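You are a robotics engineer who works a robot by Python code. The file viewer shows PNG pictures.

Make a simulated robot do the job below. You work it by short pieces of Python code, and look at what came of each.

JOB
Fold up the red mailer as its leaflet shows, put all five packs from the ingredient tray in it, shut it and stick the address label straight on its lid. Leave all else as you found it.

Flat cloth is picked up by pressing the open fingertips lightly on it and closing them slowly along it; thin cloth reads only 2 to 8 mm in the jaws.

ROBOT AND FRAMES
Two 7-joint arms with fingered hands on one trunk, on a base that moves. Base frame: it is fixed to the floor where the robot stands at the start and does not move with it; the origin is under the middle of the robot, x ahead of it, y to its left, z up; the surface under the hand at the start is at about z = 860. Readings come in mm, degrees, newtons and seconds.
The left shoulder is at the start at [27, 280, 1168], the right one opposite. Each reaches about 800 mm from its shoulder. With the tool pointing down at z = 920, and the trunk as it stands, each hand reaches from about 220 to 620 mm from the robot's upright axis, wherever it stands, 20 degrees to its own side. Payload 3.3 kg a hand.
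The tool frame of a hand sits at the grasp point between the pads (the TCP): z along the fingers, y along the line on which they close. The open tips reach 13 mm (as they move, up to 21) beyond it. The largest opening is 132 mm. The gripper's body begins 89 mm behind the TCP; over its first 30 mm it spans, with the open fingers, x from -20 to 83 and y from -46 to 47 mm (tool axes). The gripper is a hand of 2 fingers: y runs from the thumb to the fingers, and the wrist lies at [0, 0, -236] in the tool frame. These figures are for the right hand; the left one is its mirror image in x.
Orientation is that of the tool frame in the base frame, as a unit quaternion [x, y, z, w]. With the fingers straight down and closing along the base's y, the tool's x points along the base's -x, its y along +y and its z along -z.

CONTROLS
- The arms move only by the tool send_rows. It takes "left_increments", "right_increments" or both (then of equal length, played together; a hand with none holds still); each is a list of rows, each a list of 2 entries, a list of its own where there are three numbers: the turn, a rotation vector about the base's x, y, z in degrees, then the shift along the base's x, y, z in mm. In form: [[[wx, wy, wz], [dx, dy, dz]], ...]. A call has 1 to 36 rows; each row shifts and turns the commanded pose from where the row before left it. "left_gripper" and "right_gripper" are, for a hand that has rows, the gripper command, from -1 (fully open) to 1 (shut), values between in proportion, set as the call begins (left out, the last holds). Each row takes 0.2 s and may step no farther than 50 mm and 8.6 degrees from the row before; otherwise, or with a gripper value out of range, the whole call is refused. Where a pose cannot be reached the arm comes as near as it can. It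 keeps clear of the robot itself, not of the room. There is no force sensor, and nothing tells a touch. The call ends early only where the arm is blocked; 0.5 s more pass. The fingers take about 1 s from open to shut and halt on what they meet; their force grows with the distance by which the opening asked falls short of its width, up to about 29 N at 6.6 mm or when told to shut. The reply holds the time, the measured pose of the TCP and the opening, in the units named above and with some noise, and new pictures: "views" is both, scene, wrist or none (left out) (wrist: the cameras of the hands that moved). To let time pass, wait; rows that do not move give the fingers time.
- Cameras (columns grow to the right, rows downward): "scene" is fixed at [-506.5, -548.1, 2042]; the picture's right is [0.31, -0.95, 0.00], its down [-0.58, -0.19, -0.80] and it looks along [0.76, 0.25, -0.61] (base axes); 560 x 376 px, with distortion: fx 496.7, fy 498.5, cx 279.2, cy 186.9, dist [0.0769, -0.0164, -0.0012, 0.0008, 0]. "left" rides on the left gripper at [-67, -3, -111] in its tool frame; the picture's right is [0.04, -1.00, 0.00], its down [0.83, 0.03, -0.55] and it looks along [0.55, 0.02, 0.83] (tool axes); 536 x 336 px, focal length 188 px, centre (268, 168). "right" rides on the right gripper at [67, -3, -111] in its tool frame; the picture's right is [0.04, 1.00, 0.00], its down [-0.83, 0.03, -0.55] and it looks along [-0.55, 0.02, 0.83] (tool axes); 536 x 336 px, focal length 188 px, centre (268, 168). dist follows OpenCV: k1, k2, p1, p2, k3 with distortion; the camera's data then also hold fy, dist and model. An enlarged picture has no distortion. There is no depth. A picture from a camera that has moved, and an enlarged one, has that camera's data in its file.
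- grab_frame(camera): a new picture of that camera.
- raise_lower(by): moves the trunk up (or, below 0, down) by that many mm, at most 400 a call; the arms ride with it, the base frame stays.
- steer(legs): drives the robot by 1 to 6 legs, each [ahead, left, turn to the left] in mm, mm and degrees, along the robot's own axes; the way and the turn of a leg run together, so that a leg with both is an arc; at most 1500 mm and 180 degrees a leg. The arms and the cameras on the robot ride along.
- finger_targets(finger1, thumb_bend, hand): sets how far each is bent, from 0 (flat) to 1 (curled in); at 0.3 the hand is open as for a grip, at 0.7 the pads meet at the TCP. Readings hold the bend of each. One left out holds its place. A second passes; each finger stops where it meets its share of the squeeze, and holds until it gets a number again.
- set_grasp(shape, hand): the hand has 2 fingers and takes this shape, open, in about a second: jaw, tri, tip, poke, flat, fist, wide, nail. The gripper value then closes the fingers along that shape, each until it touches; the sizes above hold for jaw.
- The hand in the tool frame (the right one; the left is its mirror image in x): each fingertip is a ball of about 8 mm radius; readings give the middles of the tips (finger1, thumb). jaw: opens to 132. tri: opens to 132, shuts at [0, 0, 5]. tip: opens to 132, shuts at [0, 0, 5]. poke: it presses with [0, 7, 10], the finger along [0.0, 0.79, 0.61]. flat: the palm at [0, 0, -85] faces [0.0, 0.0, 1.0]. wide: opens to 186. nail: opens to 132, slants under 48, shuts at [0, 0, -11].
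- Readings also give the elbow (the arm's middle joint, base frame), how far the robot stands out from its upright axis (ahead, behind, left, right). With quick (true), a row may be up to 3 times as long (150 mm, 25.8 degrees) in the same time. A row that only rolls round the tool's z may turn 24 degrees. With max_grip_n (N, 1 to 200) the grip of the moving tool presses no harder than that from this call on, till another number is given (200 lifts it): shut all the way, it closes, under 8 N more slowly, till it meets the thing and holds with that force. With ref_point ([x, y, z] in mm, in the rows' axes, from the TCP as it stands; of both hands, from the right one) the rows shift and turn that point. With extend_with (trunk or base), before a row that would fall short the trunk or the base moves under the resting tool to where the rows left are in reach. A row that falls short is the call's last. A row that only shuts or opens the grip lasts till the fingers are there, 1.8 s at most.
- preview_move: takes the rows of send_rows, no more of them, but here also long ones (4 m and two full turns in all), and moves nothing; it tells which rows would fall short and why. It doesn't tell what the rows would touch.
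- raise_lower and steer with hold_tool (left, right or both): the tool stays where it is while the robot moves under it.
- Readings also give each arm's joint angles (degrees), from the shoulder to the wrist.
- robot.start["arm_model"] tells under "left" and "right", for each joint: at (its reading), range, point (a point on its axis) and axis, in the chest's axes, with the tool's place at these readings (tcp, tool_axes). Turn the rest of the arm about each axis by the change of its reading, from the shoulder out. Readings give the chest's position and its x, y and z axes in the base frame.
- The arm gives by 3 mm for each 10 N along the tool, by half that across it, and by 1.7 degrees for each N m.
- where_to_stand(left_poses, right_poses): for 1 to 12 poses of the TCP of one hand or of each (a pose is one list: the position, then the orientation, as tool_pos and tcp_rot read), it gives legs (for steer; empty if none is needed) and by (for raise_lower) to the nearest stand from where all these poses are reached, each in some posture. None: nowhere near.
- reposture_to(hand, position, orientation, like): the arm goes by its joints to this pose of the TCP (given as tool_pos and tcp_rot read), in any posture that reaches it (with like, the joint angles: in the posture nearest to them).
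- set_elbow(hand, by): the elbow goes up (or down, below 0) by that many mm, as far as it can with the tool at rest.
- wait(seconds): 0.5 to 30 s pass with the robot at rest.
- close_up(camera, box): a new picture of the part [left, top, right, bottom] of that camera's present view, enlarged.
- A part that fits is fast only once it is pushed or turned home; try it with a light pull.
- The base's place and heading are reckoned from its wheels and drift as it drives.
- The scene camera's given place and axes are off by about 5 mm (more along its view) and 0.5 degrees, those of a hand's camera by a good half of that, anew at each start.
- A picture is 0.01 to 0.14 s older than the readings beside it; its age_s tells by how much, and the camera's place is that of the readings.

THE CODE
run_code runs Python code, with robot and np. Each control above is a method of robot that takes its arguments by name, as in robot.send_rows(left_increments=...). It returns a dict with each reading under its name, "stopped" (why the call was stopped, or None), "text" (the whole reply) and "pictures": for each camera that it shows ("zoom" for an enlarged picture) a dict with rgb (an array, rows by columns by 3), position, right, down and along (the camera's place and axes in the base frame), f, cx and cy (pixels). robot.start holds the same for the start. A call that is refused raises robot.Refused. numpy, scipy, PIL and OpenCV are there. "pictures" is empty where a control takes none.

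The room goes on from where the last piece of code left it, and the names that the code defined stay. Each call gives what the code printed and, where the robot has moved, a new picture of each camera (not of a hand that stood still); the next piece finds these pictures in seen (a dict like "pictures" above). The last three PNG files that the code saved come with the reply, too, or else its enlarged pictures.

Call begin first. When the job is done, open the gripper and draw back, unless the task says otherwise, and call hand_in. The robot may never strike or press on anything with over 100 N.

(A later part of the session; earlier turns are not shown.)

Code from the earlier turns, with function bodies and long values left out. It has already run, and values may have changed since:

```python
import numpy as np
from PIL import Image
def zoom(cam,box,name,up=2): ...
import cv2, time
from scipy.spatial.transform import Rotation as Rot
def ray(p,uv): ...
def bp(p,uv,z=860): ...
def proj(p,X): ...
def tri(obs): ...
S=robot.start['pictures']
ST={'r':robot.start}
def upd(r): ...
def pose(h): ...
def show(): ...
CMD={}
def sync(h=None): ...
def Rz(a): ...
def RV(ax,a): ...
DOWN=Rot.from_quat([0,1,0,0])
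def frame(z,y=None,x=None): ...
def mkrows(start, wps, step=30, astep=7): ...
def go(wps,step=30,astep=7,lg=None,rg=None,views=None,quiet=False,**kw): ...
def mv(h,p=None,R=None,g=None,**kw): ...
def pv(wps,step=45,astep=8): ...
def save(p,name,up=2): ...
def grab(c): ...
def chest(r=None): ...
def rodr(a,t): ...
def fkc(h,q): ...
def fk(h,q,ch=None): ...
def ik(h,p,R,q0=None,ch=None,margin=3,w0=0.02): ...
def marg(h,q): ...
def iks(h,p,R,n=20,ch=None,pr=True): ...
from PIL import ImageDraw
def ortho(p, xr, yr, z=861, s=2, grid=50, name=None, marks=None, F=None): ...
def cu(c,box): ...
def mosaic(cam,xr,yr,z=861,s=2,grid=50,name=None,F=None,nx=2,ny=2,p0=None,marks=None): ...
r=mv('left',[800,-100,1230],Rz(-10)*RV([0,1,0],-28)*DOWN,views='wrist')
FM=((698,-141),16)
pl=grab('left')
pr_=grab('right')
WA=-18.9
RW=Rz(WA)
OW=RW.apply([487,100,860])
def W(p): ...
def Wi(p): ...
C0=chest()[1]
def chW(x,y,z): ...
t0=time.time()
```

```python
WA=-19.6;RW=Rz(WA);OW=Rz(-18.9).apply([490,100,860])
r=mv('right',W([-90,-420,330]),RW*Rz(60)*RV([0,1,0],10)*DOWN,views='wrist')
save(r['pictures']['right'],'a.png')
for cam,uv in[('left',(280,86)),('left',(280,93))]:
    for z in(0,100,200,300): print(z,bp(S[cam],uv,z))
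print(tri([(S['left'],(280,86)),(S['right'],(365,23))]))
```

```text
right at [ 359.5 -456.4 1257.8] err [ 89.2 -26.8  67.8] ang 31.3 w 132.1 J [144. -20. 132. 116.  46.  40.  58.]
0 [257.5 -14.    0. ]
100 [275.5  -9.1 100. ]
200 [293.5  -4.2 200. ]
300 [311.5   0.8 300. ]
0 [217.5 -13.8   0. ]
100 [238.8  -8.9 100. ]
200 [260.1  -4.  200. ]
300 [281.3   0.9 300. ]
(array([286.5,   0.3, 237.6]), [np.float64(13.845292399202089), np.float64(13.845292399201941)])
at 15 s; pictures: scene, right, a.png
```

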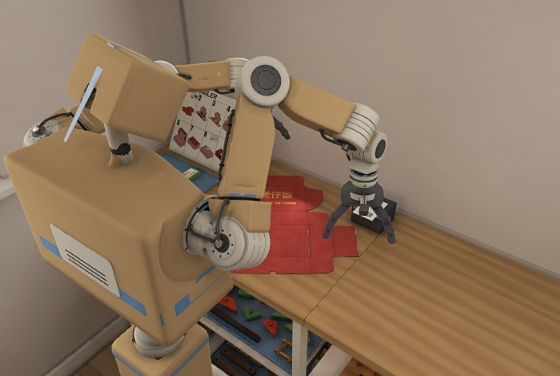

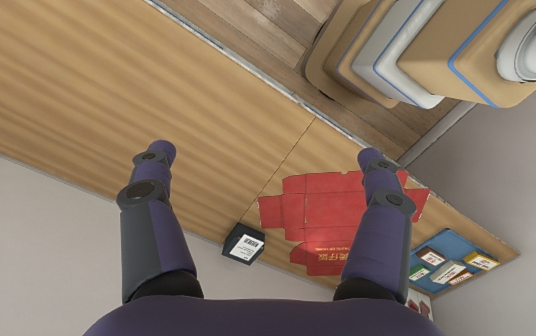

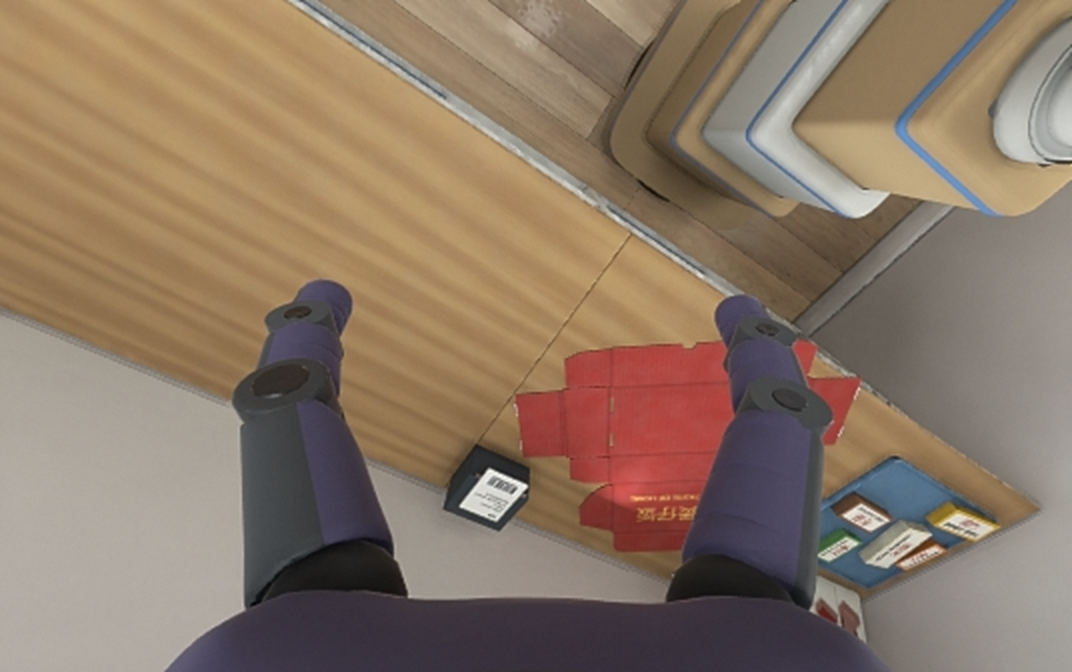

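```python
print(ST['r']['text'][:700]);print([k for k in ST['r'].keys()])
sync()
print(Wi([*ST['r']['robot x, y, heading'][:2],860]))
for yaw in (0,90,-90,180):
    print(yaw);iks('right',W([60,-230,300]),RW*Rz(yaw)*DOWN)
```

```text
t: 15.1
left_tool_pos: [784.9, -88.9, 1240.2]
left_tcp_rot: [0.098, 0.969, -0.021, 0.224]
left_width: 131.9
left_shape: jaw
left_bend: [0.3, 0.3]
left_fingertips: [[0.1, 74.1, 4.1], [-1.0, -74.7, 4.7]]
left_joint angles: [112.6, -14.9, -137.6, 38.6, -57.4, 30.6, -109.6]
left_elbow: [498.4, 91.5, 1506.5]
right_tool_pos: [359.5, -456.4, 1257.8]
right_tcp_rot: [-0.082, 0.996, -0.016, -0.04]
right_width: 132.1
right_shape: jaw
right_bend: [0.3, 0.3]
right_fingertips: [[0.0, 73.8, 4.8], [0.1, -73.8, 5.2]]
right_joint angles: [144.2, -19.8, 131.9, 116.2, 46.1, 40.2, 58.4]
right_elbow: [288.8, -247.6, 1637.7]
right hand out of reach, approached as far as the arm can: row 5 (row 5: the arm would mee
['stopped', 'text', 't', 'left_tool_pos', 'left_tcp_rot', 'left_width', 'left_shape', 'left_bend', 'left_fingertips', 'left_joint angles', 'left_elbow', 'right_tool_pos', 'right_tcp_rot', 'right_width', 'right_shape', 'right_bend', 'right_fingertips', 'right_joint angles', 'right_elbow', 'right hand out of reach, approached as far as the arm can', "right joints allow a turn about the tool's z of", 'trunk travel left (down, up)', 'robot x, y, heading', 'stands out', 'chest position', 'chest axes', 'pictures']
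[-333.7  -42.5    0. ]
0
  m14 [ 124.   15. -133.  104.  -51.   25.   86.] elbow [ 315. -398. 1563.]
  m7 [ 109.   22. -108.  100.  -77.   15.   77.] elbow [ 323. -433. 1501.]
  m5 [ 107.   23. -105.   99.  -79.   14.   77.] elbow [ 324. -435. 1493.]
  m3 [ 106.   23. -103.   99.  -81.   13.   76.] elbow [ 325. -436. 1489.]
  m3 [ 106.   23. -103.   99.  -81.   13.   76.] elbow [ 325. -436. 1489.]
90
  m20 [ 120.   17. -127.  103.  -58.   22.   -7.] elbow [ 317. -410. 1548.]
  m14 [ 113.   21. -115.  101.  -70.   18.  -11.] elbow [ 321. -426. 1518.]
  m13 [ 113.   21. -114.  101.  -71.   18.  -11.] elbow [ 321. -427. 1518.]
  m12 [ 112.   21. -113.  101.  -72.   17.  -11.] elbow [ 321. -428. 1514.]
  m11 [ 112.   21. -112.  100.  -73.   17.  -12.] elbow [ 322. -429. 1512.]
  m4 [ 106.   23. -104.   99.  -80.   14.  -14.] elbow [ 325. -436. 1490.]
-90
  m5 [ 107.   23. -105.   99.  -79.   14.  167.] elbow [ 324. -435. 1494.]
  m3 [ 106.   23. -103.   99.  -81.   13.  166.] elbow [ 325. -436. 1489.]
  m3 [ 106.   23. -103.   99.  -81.   13.  166.] elbow [ 325. -436. 1489.]
180
  m11 [ 112.   21. -112.  100.  -73.   17. -102.] elbow [ 322. -429. 1512.]
  m4 [ 106.   23. -104.   99.  -80.   14. -104.] elbow [ 325. -435. 1491.]
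  m3 [ 130.    9. -144.  105.  -37.   27.  -89.] elbow [ 313. -371. 1586.]
  m3 [ 106.   23. -103.   99.  -81.   13. -104.] elbow [ 325. -436. 1489.]
at 15 s; pictures: none, as the robot has not moved
```

```python
def ori(h,z,cam):
    cam=np.array(cam,float)*(1 if h=='right' else -1)
    return RW*frame(z,x=cam)
def short(r): return [k+': '+str(r[k]) for k in r if isinstance(k,str) and ('reach' in k or 'short' in k or 'block' in k)]
def go(wps,step=30,astep=7,lg=None,rg=None,views=None,quiet=False,**kw):
    # waypoints in the table frame W (positions), orientations in base frame
    if isinstance(wps,dict): wps=[wps]
    wps=[{k:((None if v[0] is None else W(v[0]),v[1]) if k in('left','right') else v) for k,v in w.items()} for w in wps]
    hs=[h for h in('left','right') if any(h in w for w in wps)]
    rows,cur=mkrows({h:CMD[h] for h in hs},wps,step,astep)
    n=len(rows[hs[0]])
    for i in range(0,n,36):
        a={h+'_increments':rows[h][i:i+36] for h in hs}
        if lg is not None: a['left_gripper']=lg
        if rg is not None: a['right_gripper']=rg
        if views and i+36>=n: a['views']=views
        r=upd(robot.send_rows(**a,**kw))
        if r['stopped'] or short(r):
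            print('SHORT',short(r))
            for h in hs: sync(h);print(h,'at',Wi(pose(h)[0]),'J',np.round(r[h+'_joint angles']))
            raise RuntimeError('move fell short')
    for h in hs:
        CMD[h]=cur[h]
        p,R=pose(h); e=RW.inv().apply(p-cur[h][0]); ea=np.degrees((R*cur[h][1].inv()).magnitude())
        if not quiet or np.linalg.norm(e)>3: print(h,'at',Wi(p),'err',e,'ang %.1f'%ea,'w',r[h+'_width'],'J',np.round(r[h+'_joint angles']))
    return r
def pv(wps):
    if isinstance(wps,dict): wps=[wps]
    wps=[{k:((None if v[0] is None else W(v[0]),v[1]) if k in('left','right') else v) for k,v in w.items()} for w in wps]
    hs=[h for h in('left','right') if any(h in w for w in wps)]
    rows,cur=mkrows({h:CMD[h] for h in hs},wps,1e4,179)
    r=robot.preview_move(**{h+'_increments':rows[h] for h in hs})
    print('PV:',r['text'].split('\n')[0][:400]); return r
def cp(h): return Wi(CMD[h][0])
def repo(h,p,R,like):
    r=upd(robot.reposture_to(hand=h,position=W(p).tolist(),orientation=R.as_quat().tolist(),like=list(map(float,like))));sync(h)
    print(h,Wi(pose(h)[0]),r[h+'_joint angles']);return r
dn=[0,0,-1]
mv('left',[60,200,330],Rz(-19)*DOWN)
repo('right',[60,-260,300],ori('right',dn,[0,-1,0]),[115,20,-118,101,-68,18,-10])
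mv('left',[60,220,300],ori('left',dn,[0,1,0]))
r=upd(robot.steer(legs=[[28,40,-0.8]]));sync();show();print(Wi(chest()[0]))
```

```text
left at [ 60.3 197.5 329.5] err [ 0.3 -2.5 -0.5] ang 0.2 w 131.9 J [ 121.   27. -119.  104.  -70.   23. -106.]
Traceback (most recent call last):
  File "code14", line 40, in <module>
    repo('right',[60,-260,300],ori('right',dn,[0,-1,0]),[115,20,-118,101,-68,18,-10])
    ~~~~^^^^^^^^^^^^^^^^^^^^^^^^^^^^^^^^^^^^^^^^^^^^^^^^^^^^^^^^^^^^^^^^^^^^^^^^^^^^^
  File "code14", line 36, in repo
    r=upd(robot.reposture_to(hand=h,position=W(p).tolist(),orientation=R.as_quat().tolist(),like=list(map(float,like))));sync(h)
          ~~~~~~~~~~~~~~~~~~^^^^^^^^^^^^^^^^^^^^^^^^^^^^^^^^^^^^^^^^^^^^^^^^^^^^^^^^^^^^^^^^^^^^^^^^^^^^^^^^^^^^^^^^^^^
Refused: it found no way there; nothing moved
at 18 s; pictures: scene, left
```

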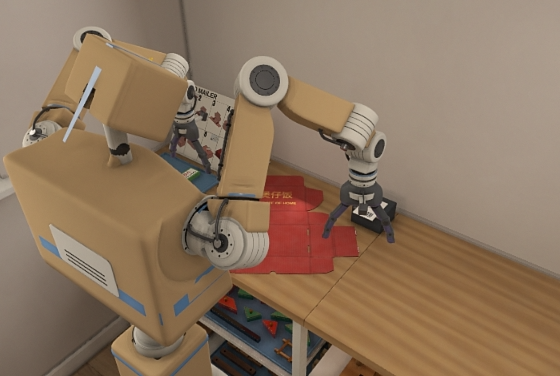

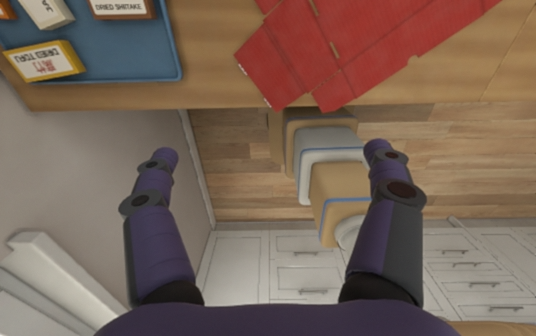

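```python
def repoq(h,q):
    p,R,P,A=fk(h,q)
    r=upd(robot.reposture_to(hand=h,position=p.tolist(),orientation=Rot.from_matrix(R).as_quat().tolist(),like=list(map(float,q))));sync(h)
    print(h,Wi(pose(h)[0]),r[h+'_joint angles']);return r
qs=[[105,0,110,30,60,15,58],[85,10,50,25,45,-45,40],[80,10,0,25,0,-70,20],[85,10,-55,30,-45,-45,0],[105,10,-110,50,-65,10,-10]]
for q in qs:
    p,R,P,A=fk('right',q);print(Wi(p),RW.inv().apply(R[:,2]).round(2),Wi(P[3]))
for q in qs: repoq('right',q)
```

```text
[ 332.1 -441.8  395.8] [ 0.5 -0.1 -0.8] [ -24.8 -344.8  624.1]
[ 355.8 -546.9  374.8] [ 0.7 -0.1 -0.7] [ -24.4 -390.1  551.7]
[ 376.  -437.1  385.9] [ 0.6 -0.1 -0.8] [ -20.9 -368.7  536.2]
[ 396.3 -306.4  382.2] [ 0.7 -0.1 -0.7] [ -17.4 -345.7  548.8]
[ 278.6 -227.2  346.5] [ 0.4  0.1 -0.9] [ -24.5 -342.4  624. ]
right [ 332.5 -442.2  396.1] [107.3, -3.5, 111.0, 38.7, 58.6, 13.7, 53.4]
right [ 358.1 -547.2  371. ] [85.0, 8.4, 51.7, 29.1, 48.2, -45.5, 35.3]
right [ 378.2 -439.7  379.7] [77.2, 10.0, 0.2, 30.4, 0.5, -72.5, 19.3]
right [ 397.7 -306.1  381.2] [84.3, 11.3, -53.5, 34.0, -47.0, -47.3, 1.4]
right [ 281.  -227.1  344.7] [105.4, 11.2, -109.1, 53.0, -65.3, 8.4, -8.9]
at 29 s; pictures: scene, right
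```

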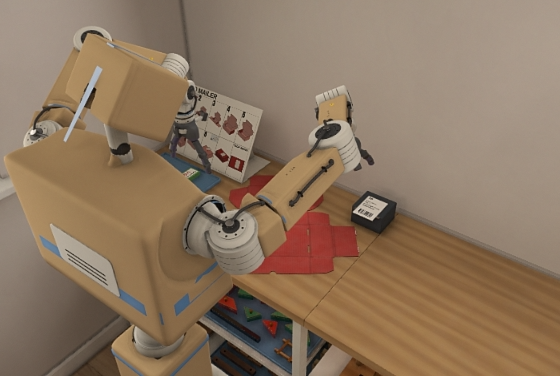

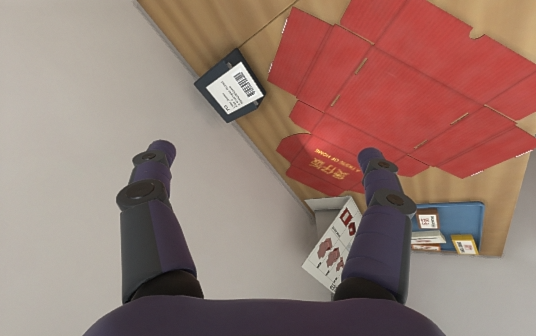

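```python
dn=[0,0,-1]
go({'right':([80,-230,260],ori('right',dn,[0,-1,0])),'left':([80,200,260],ori('left',dn,[0,1,0]))})
r=upd(robot.steer(legs=[[28,40,-0.8]]));sync();show();print(Wi(chest()[0]))
go({'right':([80,-70,200],ori('right',dn,[0,-1,0])),'left':([80,170,200],ori('left',[0,-0.7,-0.7],[0,0,1]))},views='wrist')
```

```text
left at [ 78.8 199.4 258.5] err [-1.2 -0.6 -1.5] ang 0.4 w 131.9 J [ 107.   26. -117.   95.  -70.   14.  -23.]
right at [  80.4 -228.4  260.5] err [0.4 1.6 0.5] ang 0.6 w 132.2 J [ 106.   19. -114.   94.  -71.   14.  -15.]
left [ 678.4  120.4 1119. ] [-0.573, 0.819, 0.004, -0.001] w 131.9 J [107.2, 26.2, -116.7, 95.3, -70.0, 13.5, -22.7] elb [604.0, 299.8, 1485.6]
right [ 530.1 -281.8 1120.2] [-0.568, 0.823, -0.001, -0.002] w 132.2 J [106.2, 19.4, -113.9, 94.3, -70.7, 13.6, -14.8] elb [367.2, -396.3, 1485.5]
t 34.3 base [207.7, 30.2, -19.5] chest [214.4, 32.7, 1417.4] out [499.0, 301.0, 459.0, 420.0] [-699.0, 62.0]
[-297.7   -3.3  557.4]
SHORT ['left hand out of reach, approached as far as the arm can: row 21 (row 21: joint 3, 7 at its end (1 is at the shoulder); short by 2.0 mm and 4.0 degrees)']
left at [ 87.6 181.7 212. ] J [ 102.   47. -145.  111.   -3.    4. -174.]
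right at [ 85.2 -93.8 210.7] J [  97.    2. -113.   84.  -68.    9.   -7.]
Traceback (most recent call last):
  File "code16", line 4, in <module>
    go({'right':([80,-70,200],ori('right',dn,[0,-1,0])),'left':([80,170,200],ori('left',[0,-0.7,-0.7],[0,0,1]))},views='wrist')
    ~~^^^^^^^^^^^^^^^^^^^^^^^^^^^^^^^^^^^^^^^^^^^^^^^^^^^^^^^^^^^^^^^^^^^^^^^^^^^^^^^^^^^^^^^^^^^^^^^^^^^^^^^^^^^^^^^^^^^^^^^^^
  File "code14", line 21, in go
    raise RuntimeError('move fell short')
RuntimeError: move fell short
at 40 s; pictures: scene, right, left
```

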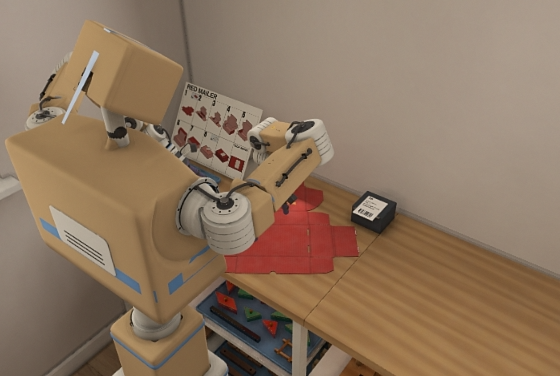

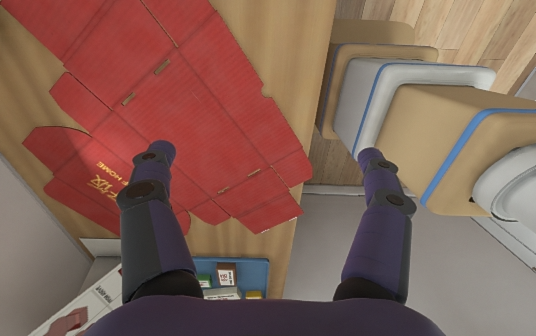

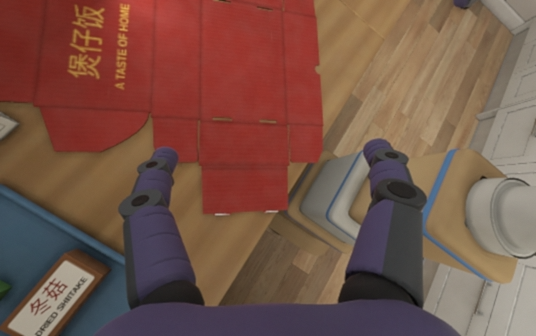

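```python
go({'left':([80,190,230],ori('left',[0,-0.3,-1],[1,0.3,0]))})
go({'left':([80,150,240],ori('left',[0,-0.7,-0.7],[0,1,0])),'right':([80,-70,200],ori('right',dn,[0,-1,0]))},views='wrist')
def sheet(ims,name,cols=3):
    ims=[Image.fromarray(i['rgb']) if isinstance(i,dict) else i for i in ims]
    w=max(i.width for i in ims);h=max(i.height for i in ims)
    o=Image.new('RGB',(w*cols,h*((len(ims)+cols-1)//cols)))
    for k,i in enumerate(ims): o.paste(i,((k%cols)*w,(k//cols)*h))
    o.save(name)
print(proj(grab('left'),W([[80,-70,200],[80,-70,300]])))
```

```text
left at [ 80.3 188.7 229.4] err [ 0.3 -1.3 -0.6] ang 0.6 w 131.9 J [ 100.   36. -118.  104.  -52.    9.  -96.]
left at [ 82.  150.3 239.3] err [ 2.   0.3 -0.7] ang 0.5 w 131.9 J [ 78.  50. -98.  99. -40.  20. -39.]
right at [ 80.7 -71.2 202.6] err [ 0.7 -1.2  2.6] ang 0.3 w 132.2 J [  94.   -2. -114.   80.  -67.    8.   -7.]
[[271.1 167.7]
 [272.7 222.7]]
at 46 s; pictures: scene, right, left
```

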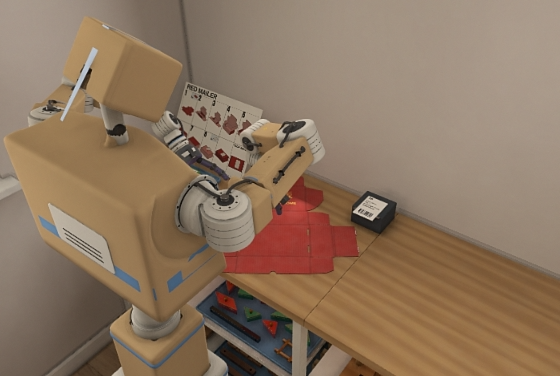

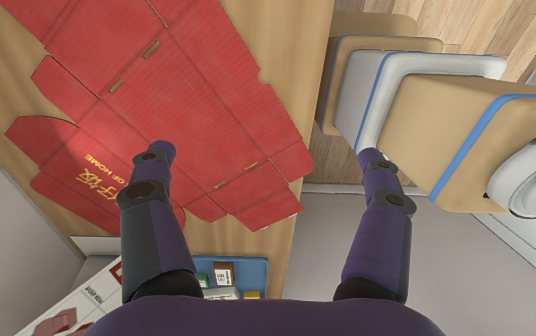

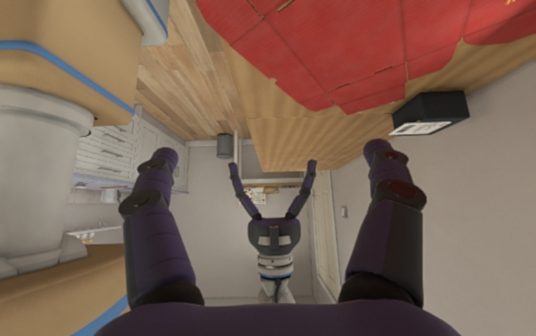

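```python
def toolview(cam,h,box=(205,135,345,265),s=2.4):
    p=cu(cam,box);c,R=pose(h)
    ys=np.arange(-100,100,1/s);zs=np.arange(-150,40,1/s);Z,Y=np.meshgrid(zs,ys,indexing='ij')
    P=R.apply(np.stack([0*Y.ravel(),Y.ravel(),Z.ravel()],1))+c
    w=proj(p,P).astype(np.float32).reshape(Z.shape+(2,))
    im=Image.fromarray(cv2.remap(p['rgb'],w[...,0],w[...,1],cv2.INTER_CUBIC));d=ImageDraw.Draw(im,'RGBA')
    for k in range(-140,40,20): d.line([(0,(k+150)*s),(im.width,(k+150)*s)],fill=(0,255,255,70));d.text((0,(k+150)*s),str(k))
    for k in range(-80,100,20): d.line([((k+100)*s,0),((k+100)*s,im.height)],fill=(0,255,255,70));d.text(((k+100)*s,0),str(k))
    return im
def grip(h,g,n=1,**kw):
    return upd(robot.send_rows(**{h+'_increments':[[[0,0,0],[0,0,0]]]*n,h+'_gripper':g},**kw))
def shape(h,s): return upd(robot.set_grasp(shape=s,hand=h))
ims=[]
def rec(t):
    r=ST['r'];print(t,r['right_width'],r['right_bend'],r['right_fingertips']);ims.append(toolview('left','right'))
rec('open')
for g in(0,0.5,1): grip('right',g);rec('jaw %s'%g)
shape('right','nail')
for g in(0.4,0.8,1): grip('right',g);rec('nail %s'%g)
shape('right','poke');rec('poke')
shape('right','flat');rec('flat')
sheet(ims,'a.png')
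shape('right','jaw')
```

```text
open 132.2 [0.3, 0.3] [[0.0, 73.8, 4.8], [0.1, -73.8, 5.2]]
jaw 0 66.2 [0.5, 0.5] [[-0.2, 40.6, 6.3], [0.2, -42.1, 4.9]]
jaw 0.5 32.6 [0.61, 0.6] [[0.1, 23.5, 4.6], [-0.2, -25.2, 4.9]]
jaw 1 0.0 [0.7, 0.7] [[0.7, 7.0, 5.7], [0.1, -5.3, 3.4]]
nail 0.4 39.2 [0.63, 0.45] [[-0.4, 26.9, -10.6], [-0.6, -29.0, -12.1]]
nail 0.8 10.7 [0.75, 0.56] [[-0.2, 9.6, -12.7], [0.5, -13.9, -12.9]]
nail 1 0.2 [0.76, 0.86] [[0.1, 4.8, -10.8], [-0.1, -6.0, -13.2]]
poke 0.2 [0.8, 0.33] [[0.2, 10.3, -31.3], [0.4, 3.8, 4.1]]
flat 0.2 [0.51, 0.3] [[0.7, 32.1, 16.5], [-0.1, 22.3, 2.3]]
at 61 s; pictures: scene, a.png
```

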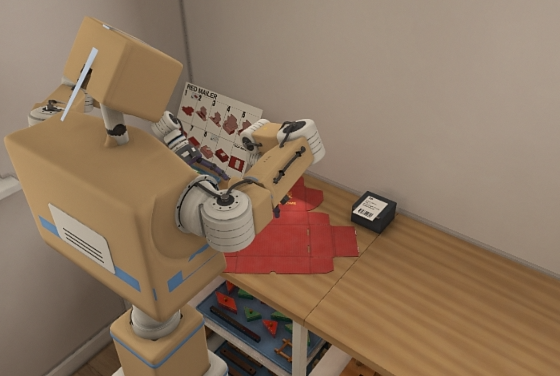

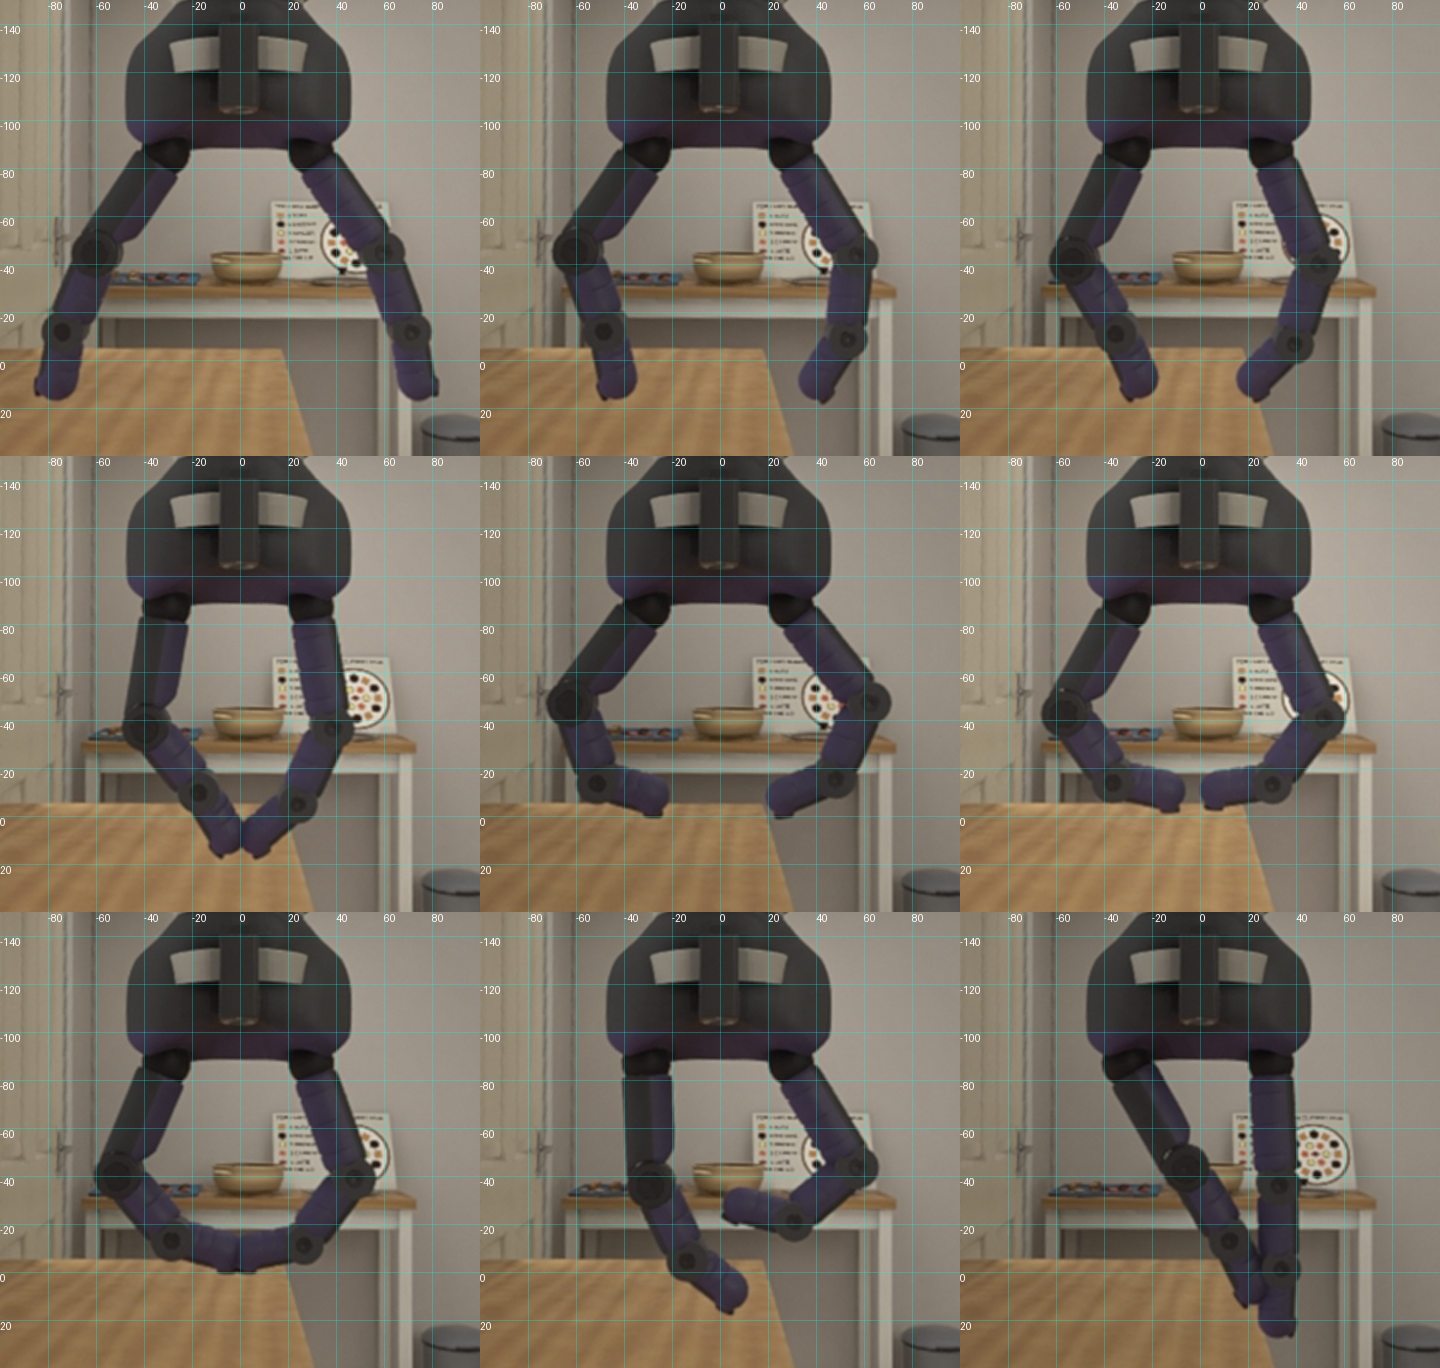

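```python
go({'left':([130,150,200],ori('left',[0,0,-1],[0,1,0])),'right':([110,-150,200],ori('right',dn,[0,-1,0]))},views='wrist')
FW=(OW[:2],WA)
def mos(cam,xr,yr,z=1.5,**k): return mosaic(cam,xr,yr,z=860+z,F=FW,**k)
mos('left',(-40,400),(-260,260),name='a.png',s=2,nx=2,ny=2)
mos('right',(-40,400),(-260,260),name='b.png',s=2,nx=2,ny=2)
```

```text
left at [130.3 149.6 197.5] err [ 0.3 -0.4 -2.5] ang 0.3 w 131.9 J [  93.   10. -111.   75.  -71.    8.  -24.]
right at [ 110.6 -152.2  200.7] err [ 0.6 -2.2  0.7] ang 0.3 w 131.8 J [  96.   11. -115.   85.  -66.    8.  -16.]
at 63 s; pictures: scene, right, left, a.png, b.png
```

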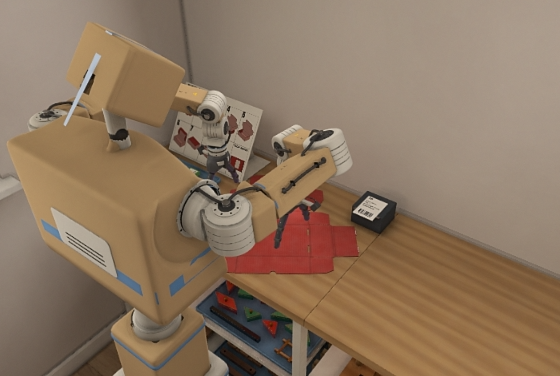

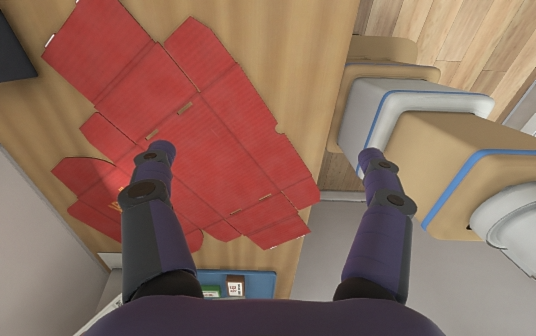

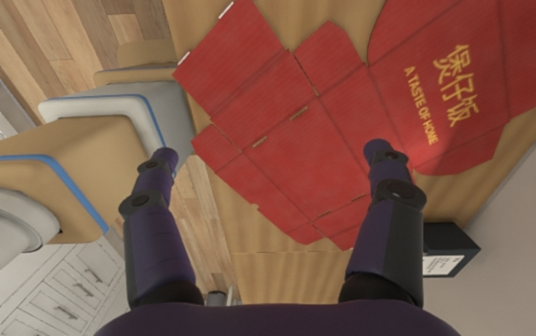

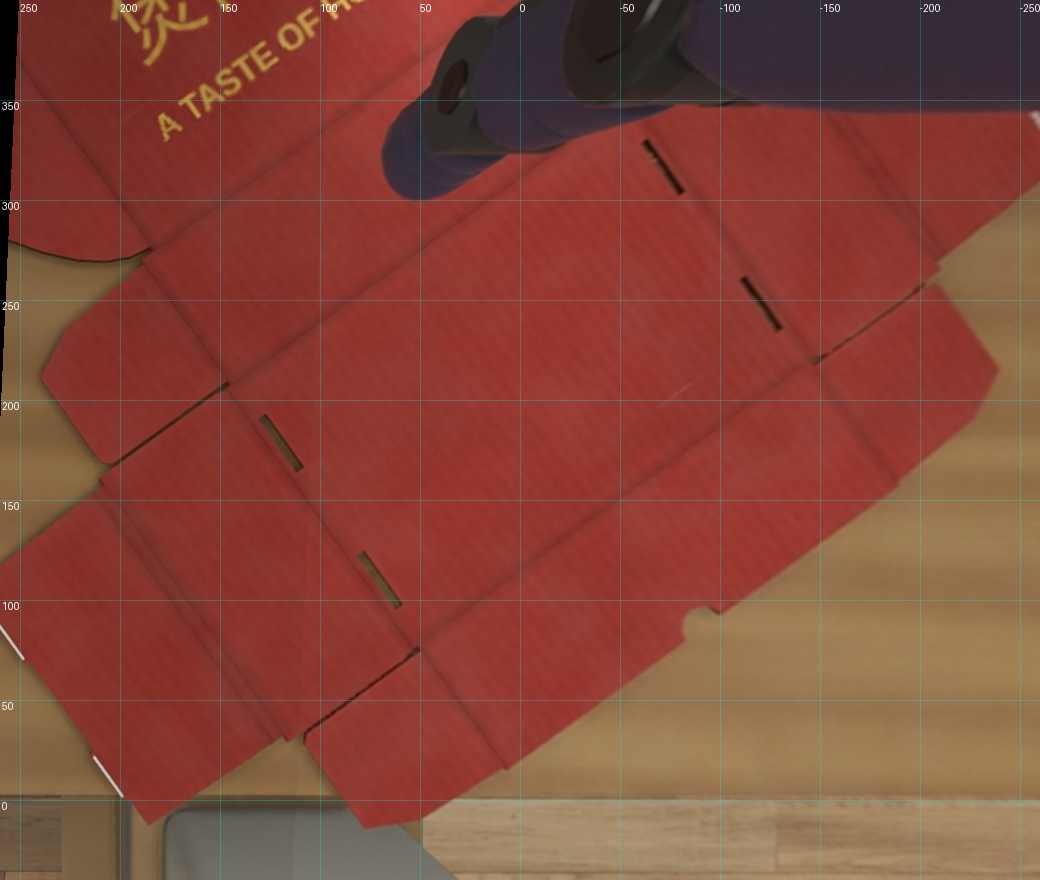

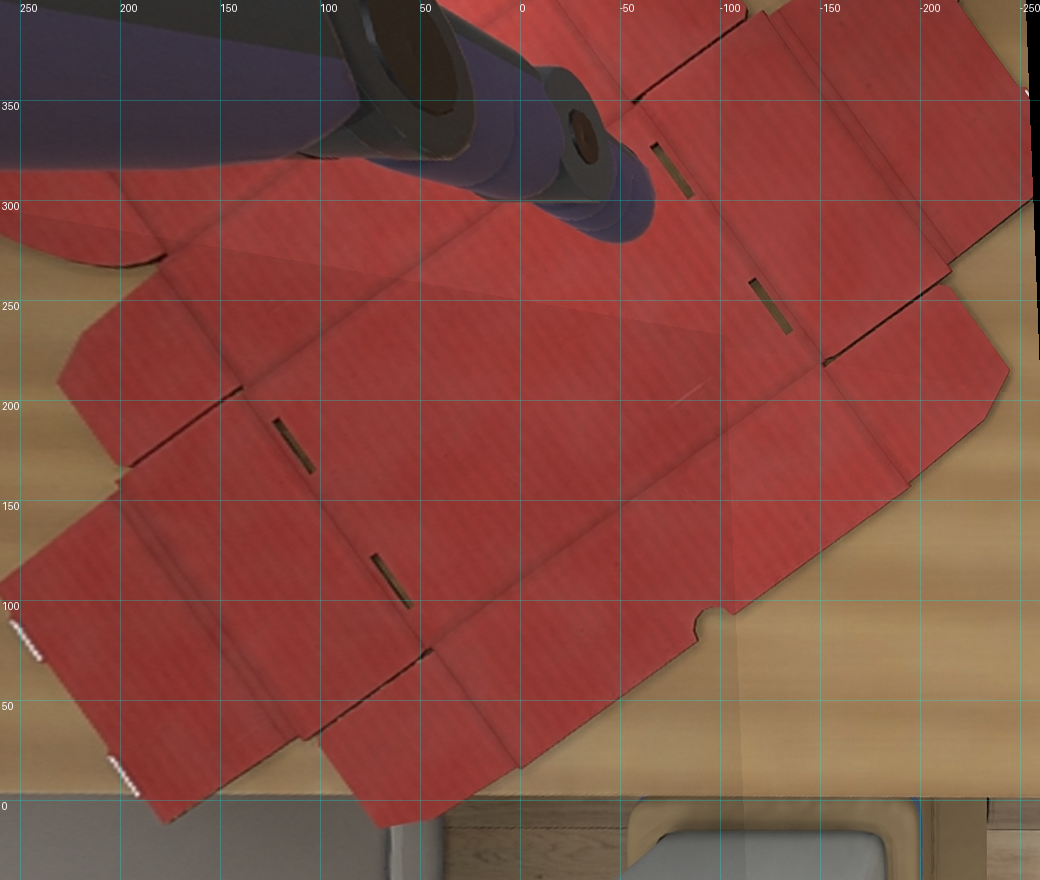

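```python
go({'left':([110,230,260],None),'right':([110,-150,260],None)})
r=upd(robot.raise_lower(by=-70));sync();print(Wi(chest()[0]))
def tips(h):
    c,R=pose(h);return np.array([Wi(c+R.apply(t)) for t in ST['r'][h+'_fingertips']])
def bo(a): return ori('right',Rz(a).apply([0.2,0,-1]),Rz(a).apply([-1,0,0]))
p0=np.array([212.5,-3.5,0])+Rz(35.5).apply([-70,0,0])
pv([{'right':(p0+[0,0,100],bo(35.5))},{'right':(p0+[0,0,12],bo(35.5))},{'right':([25,0,12],bo(0))}])
go([{'right':(p0+[0,0,100],bo(35.5))},{'right':(p0+[0,0,26],bo(35.5))}])
print(tips('right'))
for z in(20,17,15,13,11,9):
    mv('right',[p0[0],p0[1],z]);print(z,tips('right')[:,2],ST['r']['right_fingertips'],ST['r']['right_width'])
    if Wi(pose('right')[0])[2]-z>1.8: break
```

```text
left at [114.4 231.9 256.7] err [ 4.4  1.9 -3.3] ang 0.3 w 131.9 J [ 104.   26. -114.   93.  -71.   12.  -24.]
right at [ 111.  -151.1  260.2] err [ 1.  -1.1  0.2] ang 0.3 w 131.8 J [ 103.   12. -112.   88.  -71.   13.  -14.]
[-298.1   -3.7  497.4]
PV: every row is in reach
right at [152.9 -45.6  25.1] err [-2.6 -1.5 -0.9] ang 0.4 w 131.8 J [  74.   -6. -108.   50.  -56.   -7.   22.]
[[ 110.3   14.2   19.4]
 [ 198.2 -106.1   21. ]]
right at [153.1 -45.9  19.6] err [-2.4 -1.7 -0.4] ang 0.4 w 131.8 J [  73.   -7. -109.   49.  -56.   -6.   21.]
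20 [13.9 15.5] [[0.5, 73.5, 5.4], [-0.4, -75.5, 4.6]] 131.8
right at [153.5 -44.5  17.5] err [-2.  -0.3  0.5] ang 0.4 w 131.8 J [  73.   -7. -109.   48.  -55.   -6.   20.]
17 [11.8 13.4] [[0.5, 73.5, 5.4], [-0.4, -75.5, 4.6]] 131.8
right at [153.6 -45.1  14.7] err [-2.  -0.9 -0.3] ang 0.4 w 131.8 J [  72.   -7. -109.   47.  -55.   -6.   20.]
15 [ 9.  10.6] [[0.5, 73.5, 5.4], [-0.4, -75.5, 4.6]] 131.8
right at [154.4 -45.5  15. ] err [-1.1 -1.4  2. ] ang 0.4 w 131.9 J [  72.   -8. -110.   46.  -55.   -6.   20.]
13 [ 9.3 10.9] [[0.3, 74.7, 5.4], [-0.4, -75.5, 4.6]] 131.9
at 71 s; pictures: scene, right, left
```

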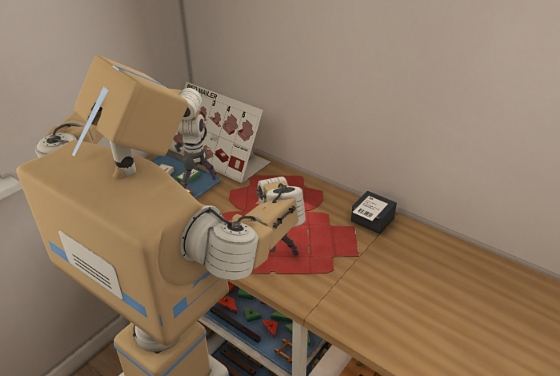

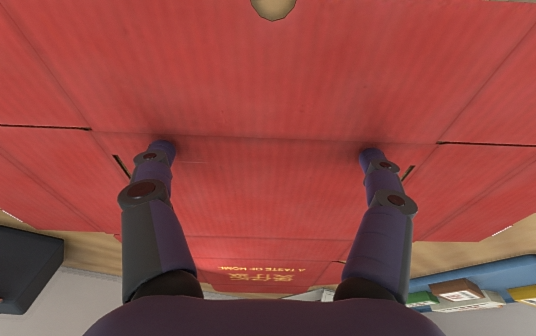

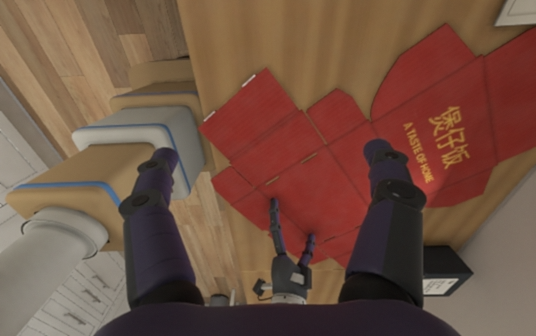

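```python
mv('right',[p0[0],p0[1],11.5]);print(tips('right'))
wps=[]
for s in np.linspace(0,1,9)[1:]:
    c=np.array([212.5,-3.5,0])*(1-s)+np.array([95,0,0])*s;a=35.5*(1-s)
    p=c+Rz(a).apply([-70,0,0]);p[2]=11.5
    wps.append({'right':(p,bo(a))})
go(wps[:4],step=8,astep=2.5,views='wrist');print(tips('right'))
```

```text
right at [154.7 -45.6  14.6] err [-0.8 -1.5  3.1] ang 0.3 w 130.6 J [  72.   -8. -110.   46.  -55.   -5.   19.]
[[ 111.6   15.4    9.3]
 [ 198.8 -106.3   10.3]]
right at [ 86.1 -21.9  15.8] err [-0.9  1.2  4.3] ang 0.4 w 131.9 J [  68.   -6. -102.   64.  -64.  -25.   49.]
[[ 63.7  49.4  10.2]
 [109.8 -92.   11.3]]
at 75 s; pictures: scene, right
```

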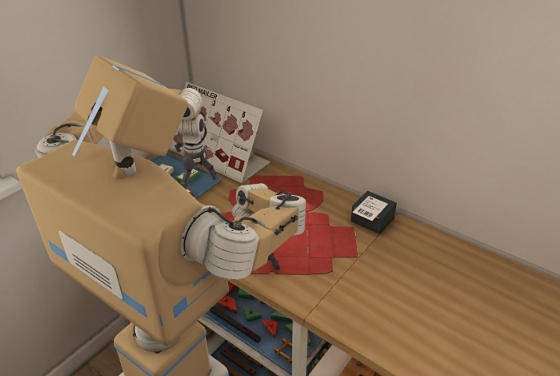

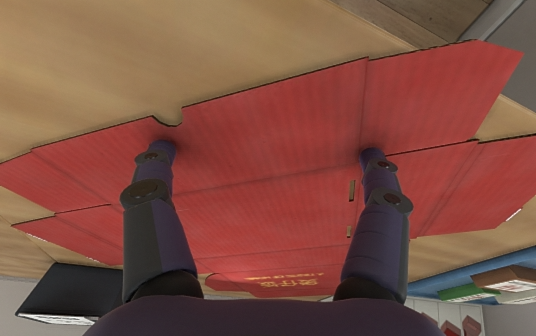

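```python
pl=grab('left')
u=proj(pl,W([[64,49,5],[110,-92,5]]));print(u)
a=cu('left',[u[0,0]-25,u[0,1]-18,u[0,0]+25,u[0,1]+18])
b=cu('right',[120,115,210,175]);c=cu('right',[330,115,420,175])
sheet([a,b,c],'a.png',2)
mv('right',cp('right')+[0,0,40])
mos('left',(-40,400),(-260,300),name='b.png',s=1.6,nx=1,ny=1)
```

```text
[[250.1 191.1]
 [274.4 234.5]]
right at [ 85.8 -22.7  50.9] err [-1.3  0.4 -0.6] ang 0.2 w 131.9 J [ 71.  -4. -98.  71. -71. -25.  55.]
at 76 s; pictures: scene, right, a.png, b.png
```

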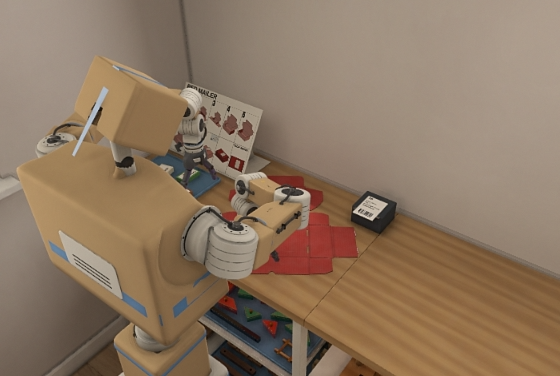

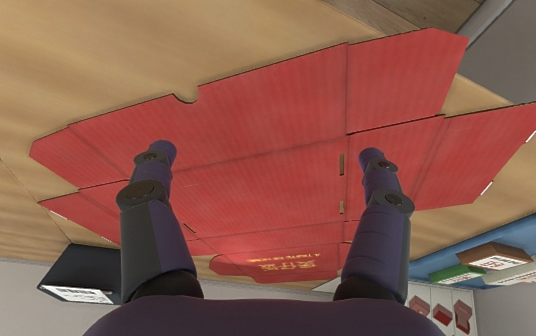

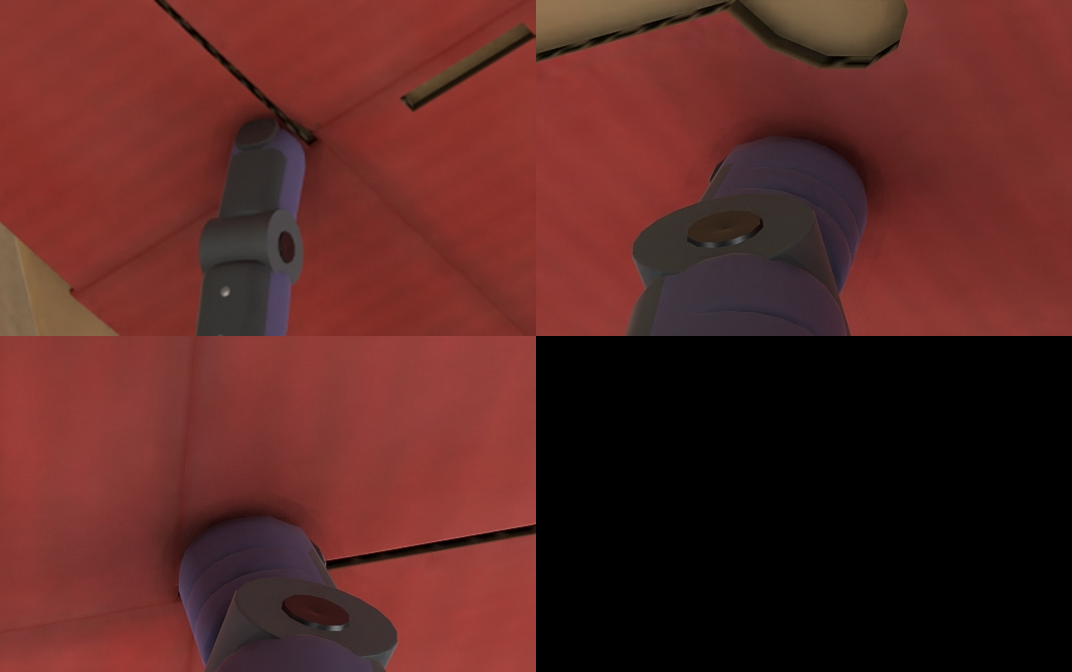

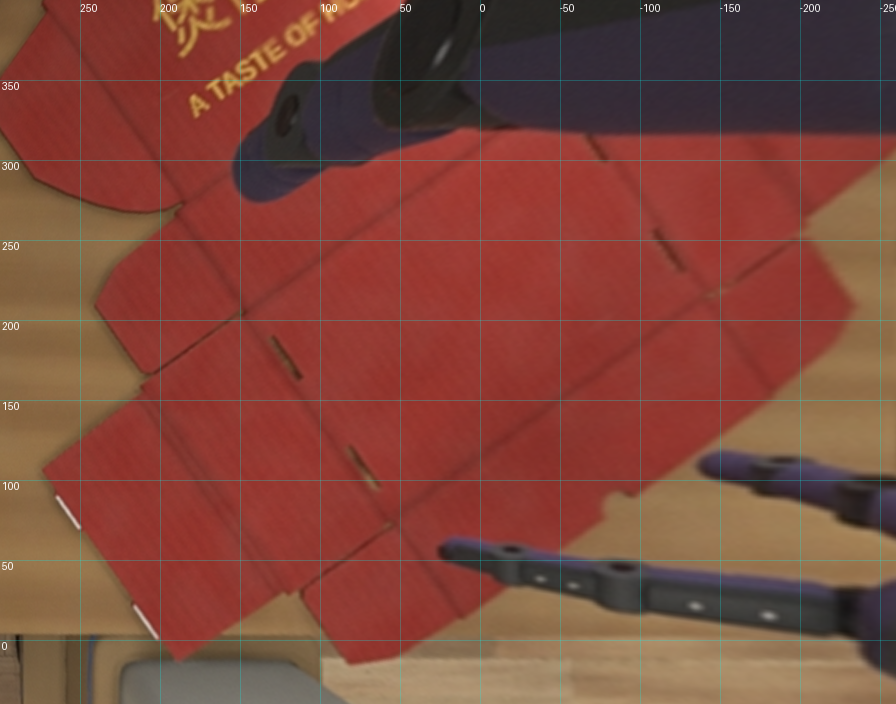

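```python
mv('right',[80,-150,200],ori('right',dn,[0,-1,0]))
def hz(a,t): # heading a (deg, +left), tilt down t
    return np.array([np.cos(np.radians(a))*np.cos(np.radians(t)),np.sin(np.radians(a))*np.cos(np.radians(t)),-np.sin(np.radians(t))])
for a in(0,-25,-45):
  for t in(0,15):
    for sgn in(1,-1):
        cam=sgn*hz(a+90,0)
        print(a,t,sgn)
        o=iks('left',W([-12,66,1]),ori('left',hz(a,t),cam),n=12,pr=False)
        for m,q,e in o[:2]: print('   m%.0f'%m,np.round(q),np.round(Wi(e)))
```

```text
right at [  77.1 -150.5  199.1] err [-2.9 -0.5 -0.9] ang 0.5 w 132.2 J [ 107.   14. -113.   99.  -69.   14.   -6.]
0 0 1
   m3 [ -7. -20.  13.  19. -51.  70. 113.] [-288.  185.  218.]
   m3 [ -8. -20.  13.  22. -50.  69. 114.] [-293.  183.  219.]
0 0 -1
   m3 [ -7. -20.  13.  21. -50.  69. -66.] [-291.  184.  218.]
0 15 1
   m3 [-30. -18. -26.  71.  24.  32. 169.] [-397.  175.  247.]
   m3 [ -20.  -10.  -50.   64.   54.   22. -169.] [-365.  206.  224.]
0 15 -1
   m3 [-31. -20. -21.  72.  18.  32. -15.] [-400.  168.  251.]
   m3 [  34.  -14. -138.   64.  -54. -112. -169.] [-143.  188.  254.]
-25 0 1
   m21 [ -10.    5.  -61.   51.   50.   40. -151.] [-322.  276.  206.]
   m18 [  -5.    3.  -75.   41.   66.   34. -136.] [-303.  263.  204.]
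-25 0 -1
   m28 [-12.   5. -57.  54.  44.  42.  24.] [-328.  278.  207.]
   m28 [-13.   5. -53.  56.  39.  43.  20.] [-333.  279.  208.]
-25 15 1
   m19 [   3.   18.  -96.   75.   65.   -3. -148.] [-270.  342.  211.]
   m18 [   4.   18.  -97.   75.   66.   -4. -147.] [-267.  342.  211.]
-25 15 -1
   m39 [-13.  16. -64.  81.  40.  11.  15.] [-337.  334.  214.]
   m35 [ -8.  18. -74.  79.  49.   7.  21.] [-315.  341.  212.]
-45 0 1
   m30 [   1.   19.  -77.   55.   45.   40. -142.] [-272.  344.  211.]
   m25 [  -1.   19.  -72.   57.   38.   41. -147.] [-279.  347.  211.]
-45 0 -1
   m42 [ -4.  19. -63.  60.  27.  43.  25.] [-290.  348.  212.]
   m41 [ -8.  18. -51.  62.  12.  45.  13.] [-303.  345.  212.]
-45 15 1
   m28 [  13.   31.  -98.   81.   46.    7. -144.] [-229.  403.  237.]
   m20 [  25.   26. -125.   77.   64.   -4. -132.] [-181.  384.  243.]
-45 15 -1
   m52 [  2.  31. -78.  83.  32.  12.  26.] [-267.  404.  232.]
   m51 [  3.  31. -81.  83.  33.  11.  27.] [-263.  404.  233.]
at 79 s; pictures: scene, right
```

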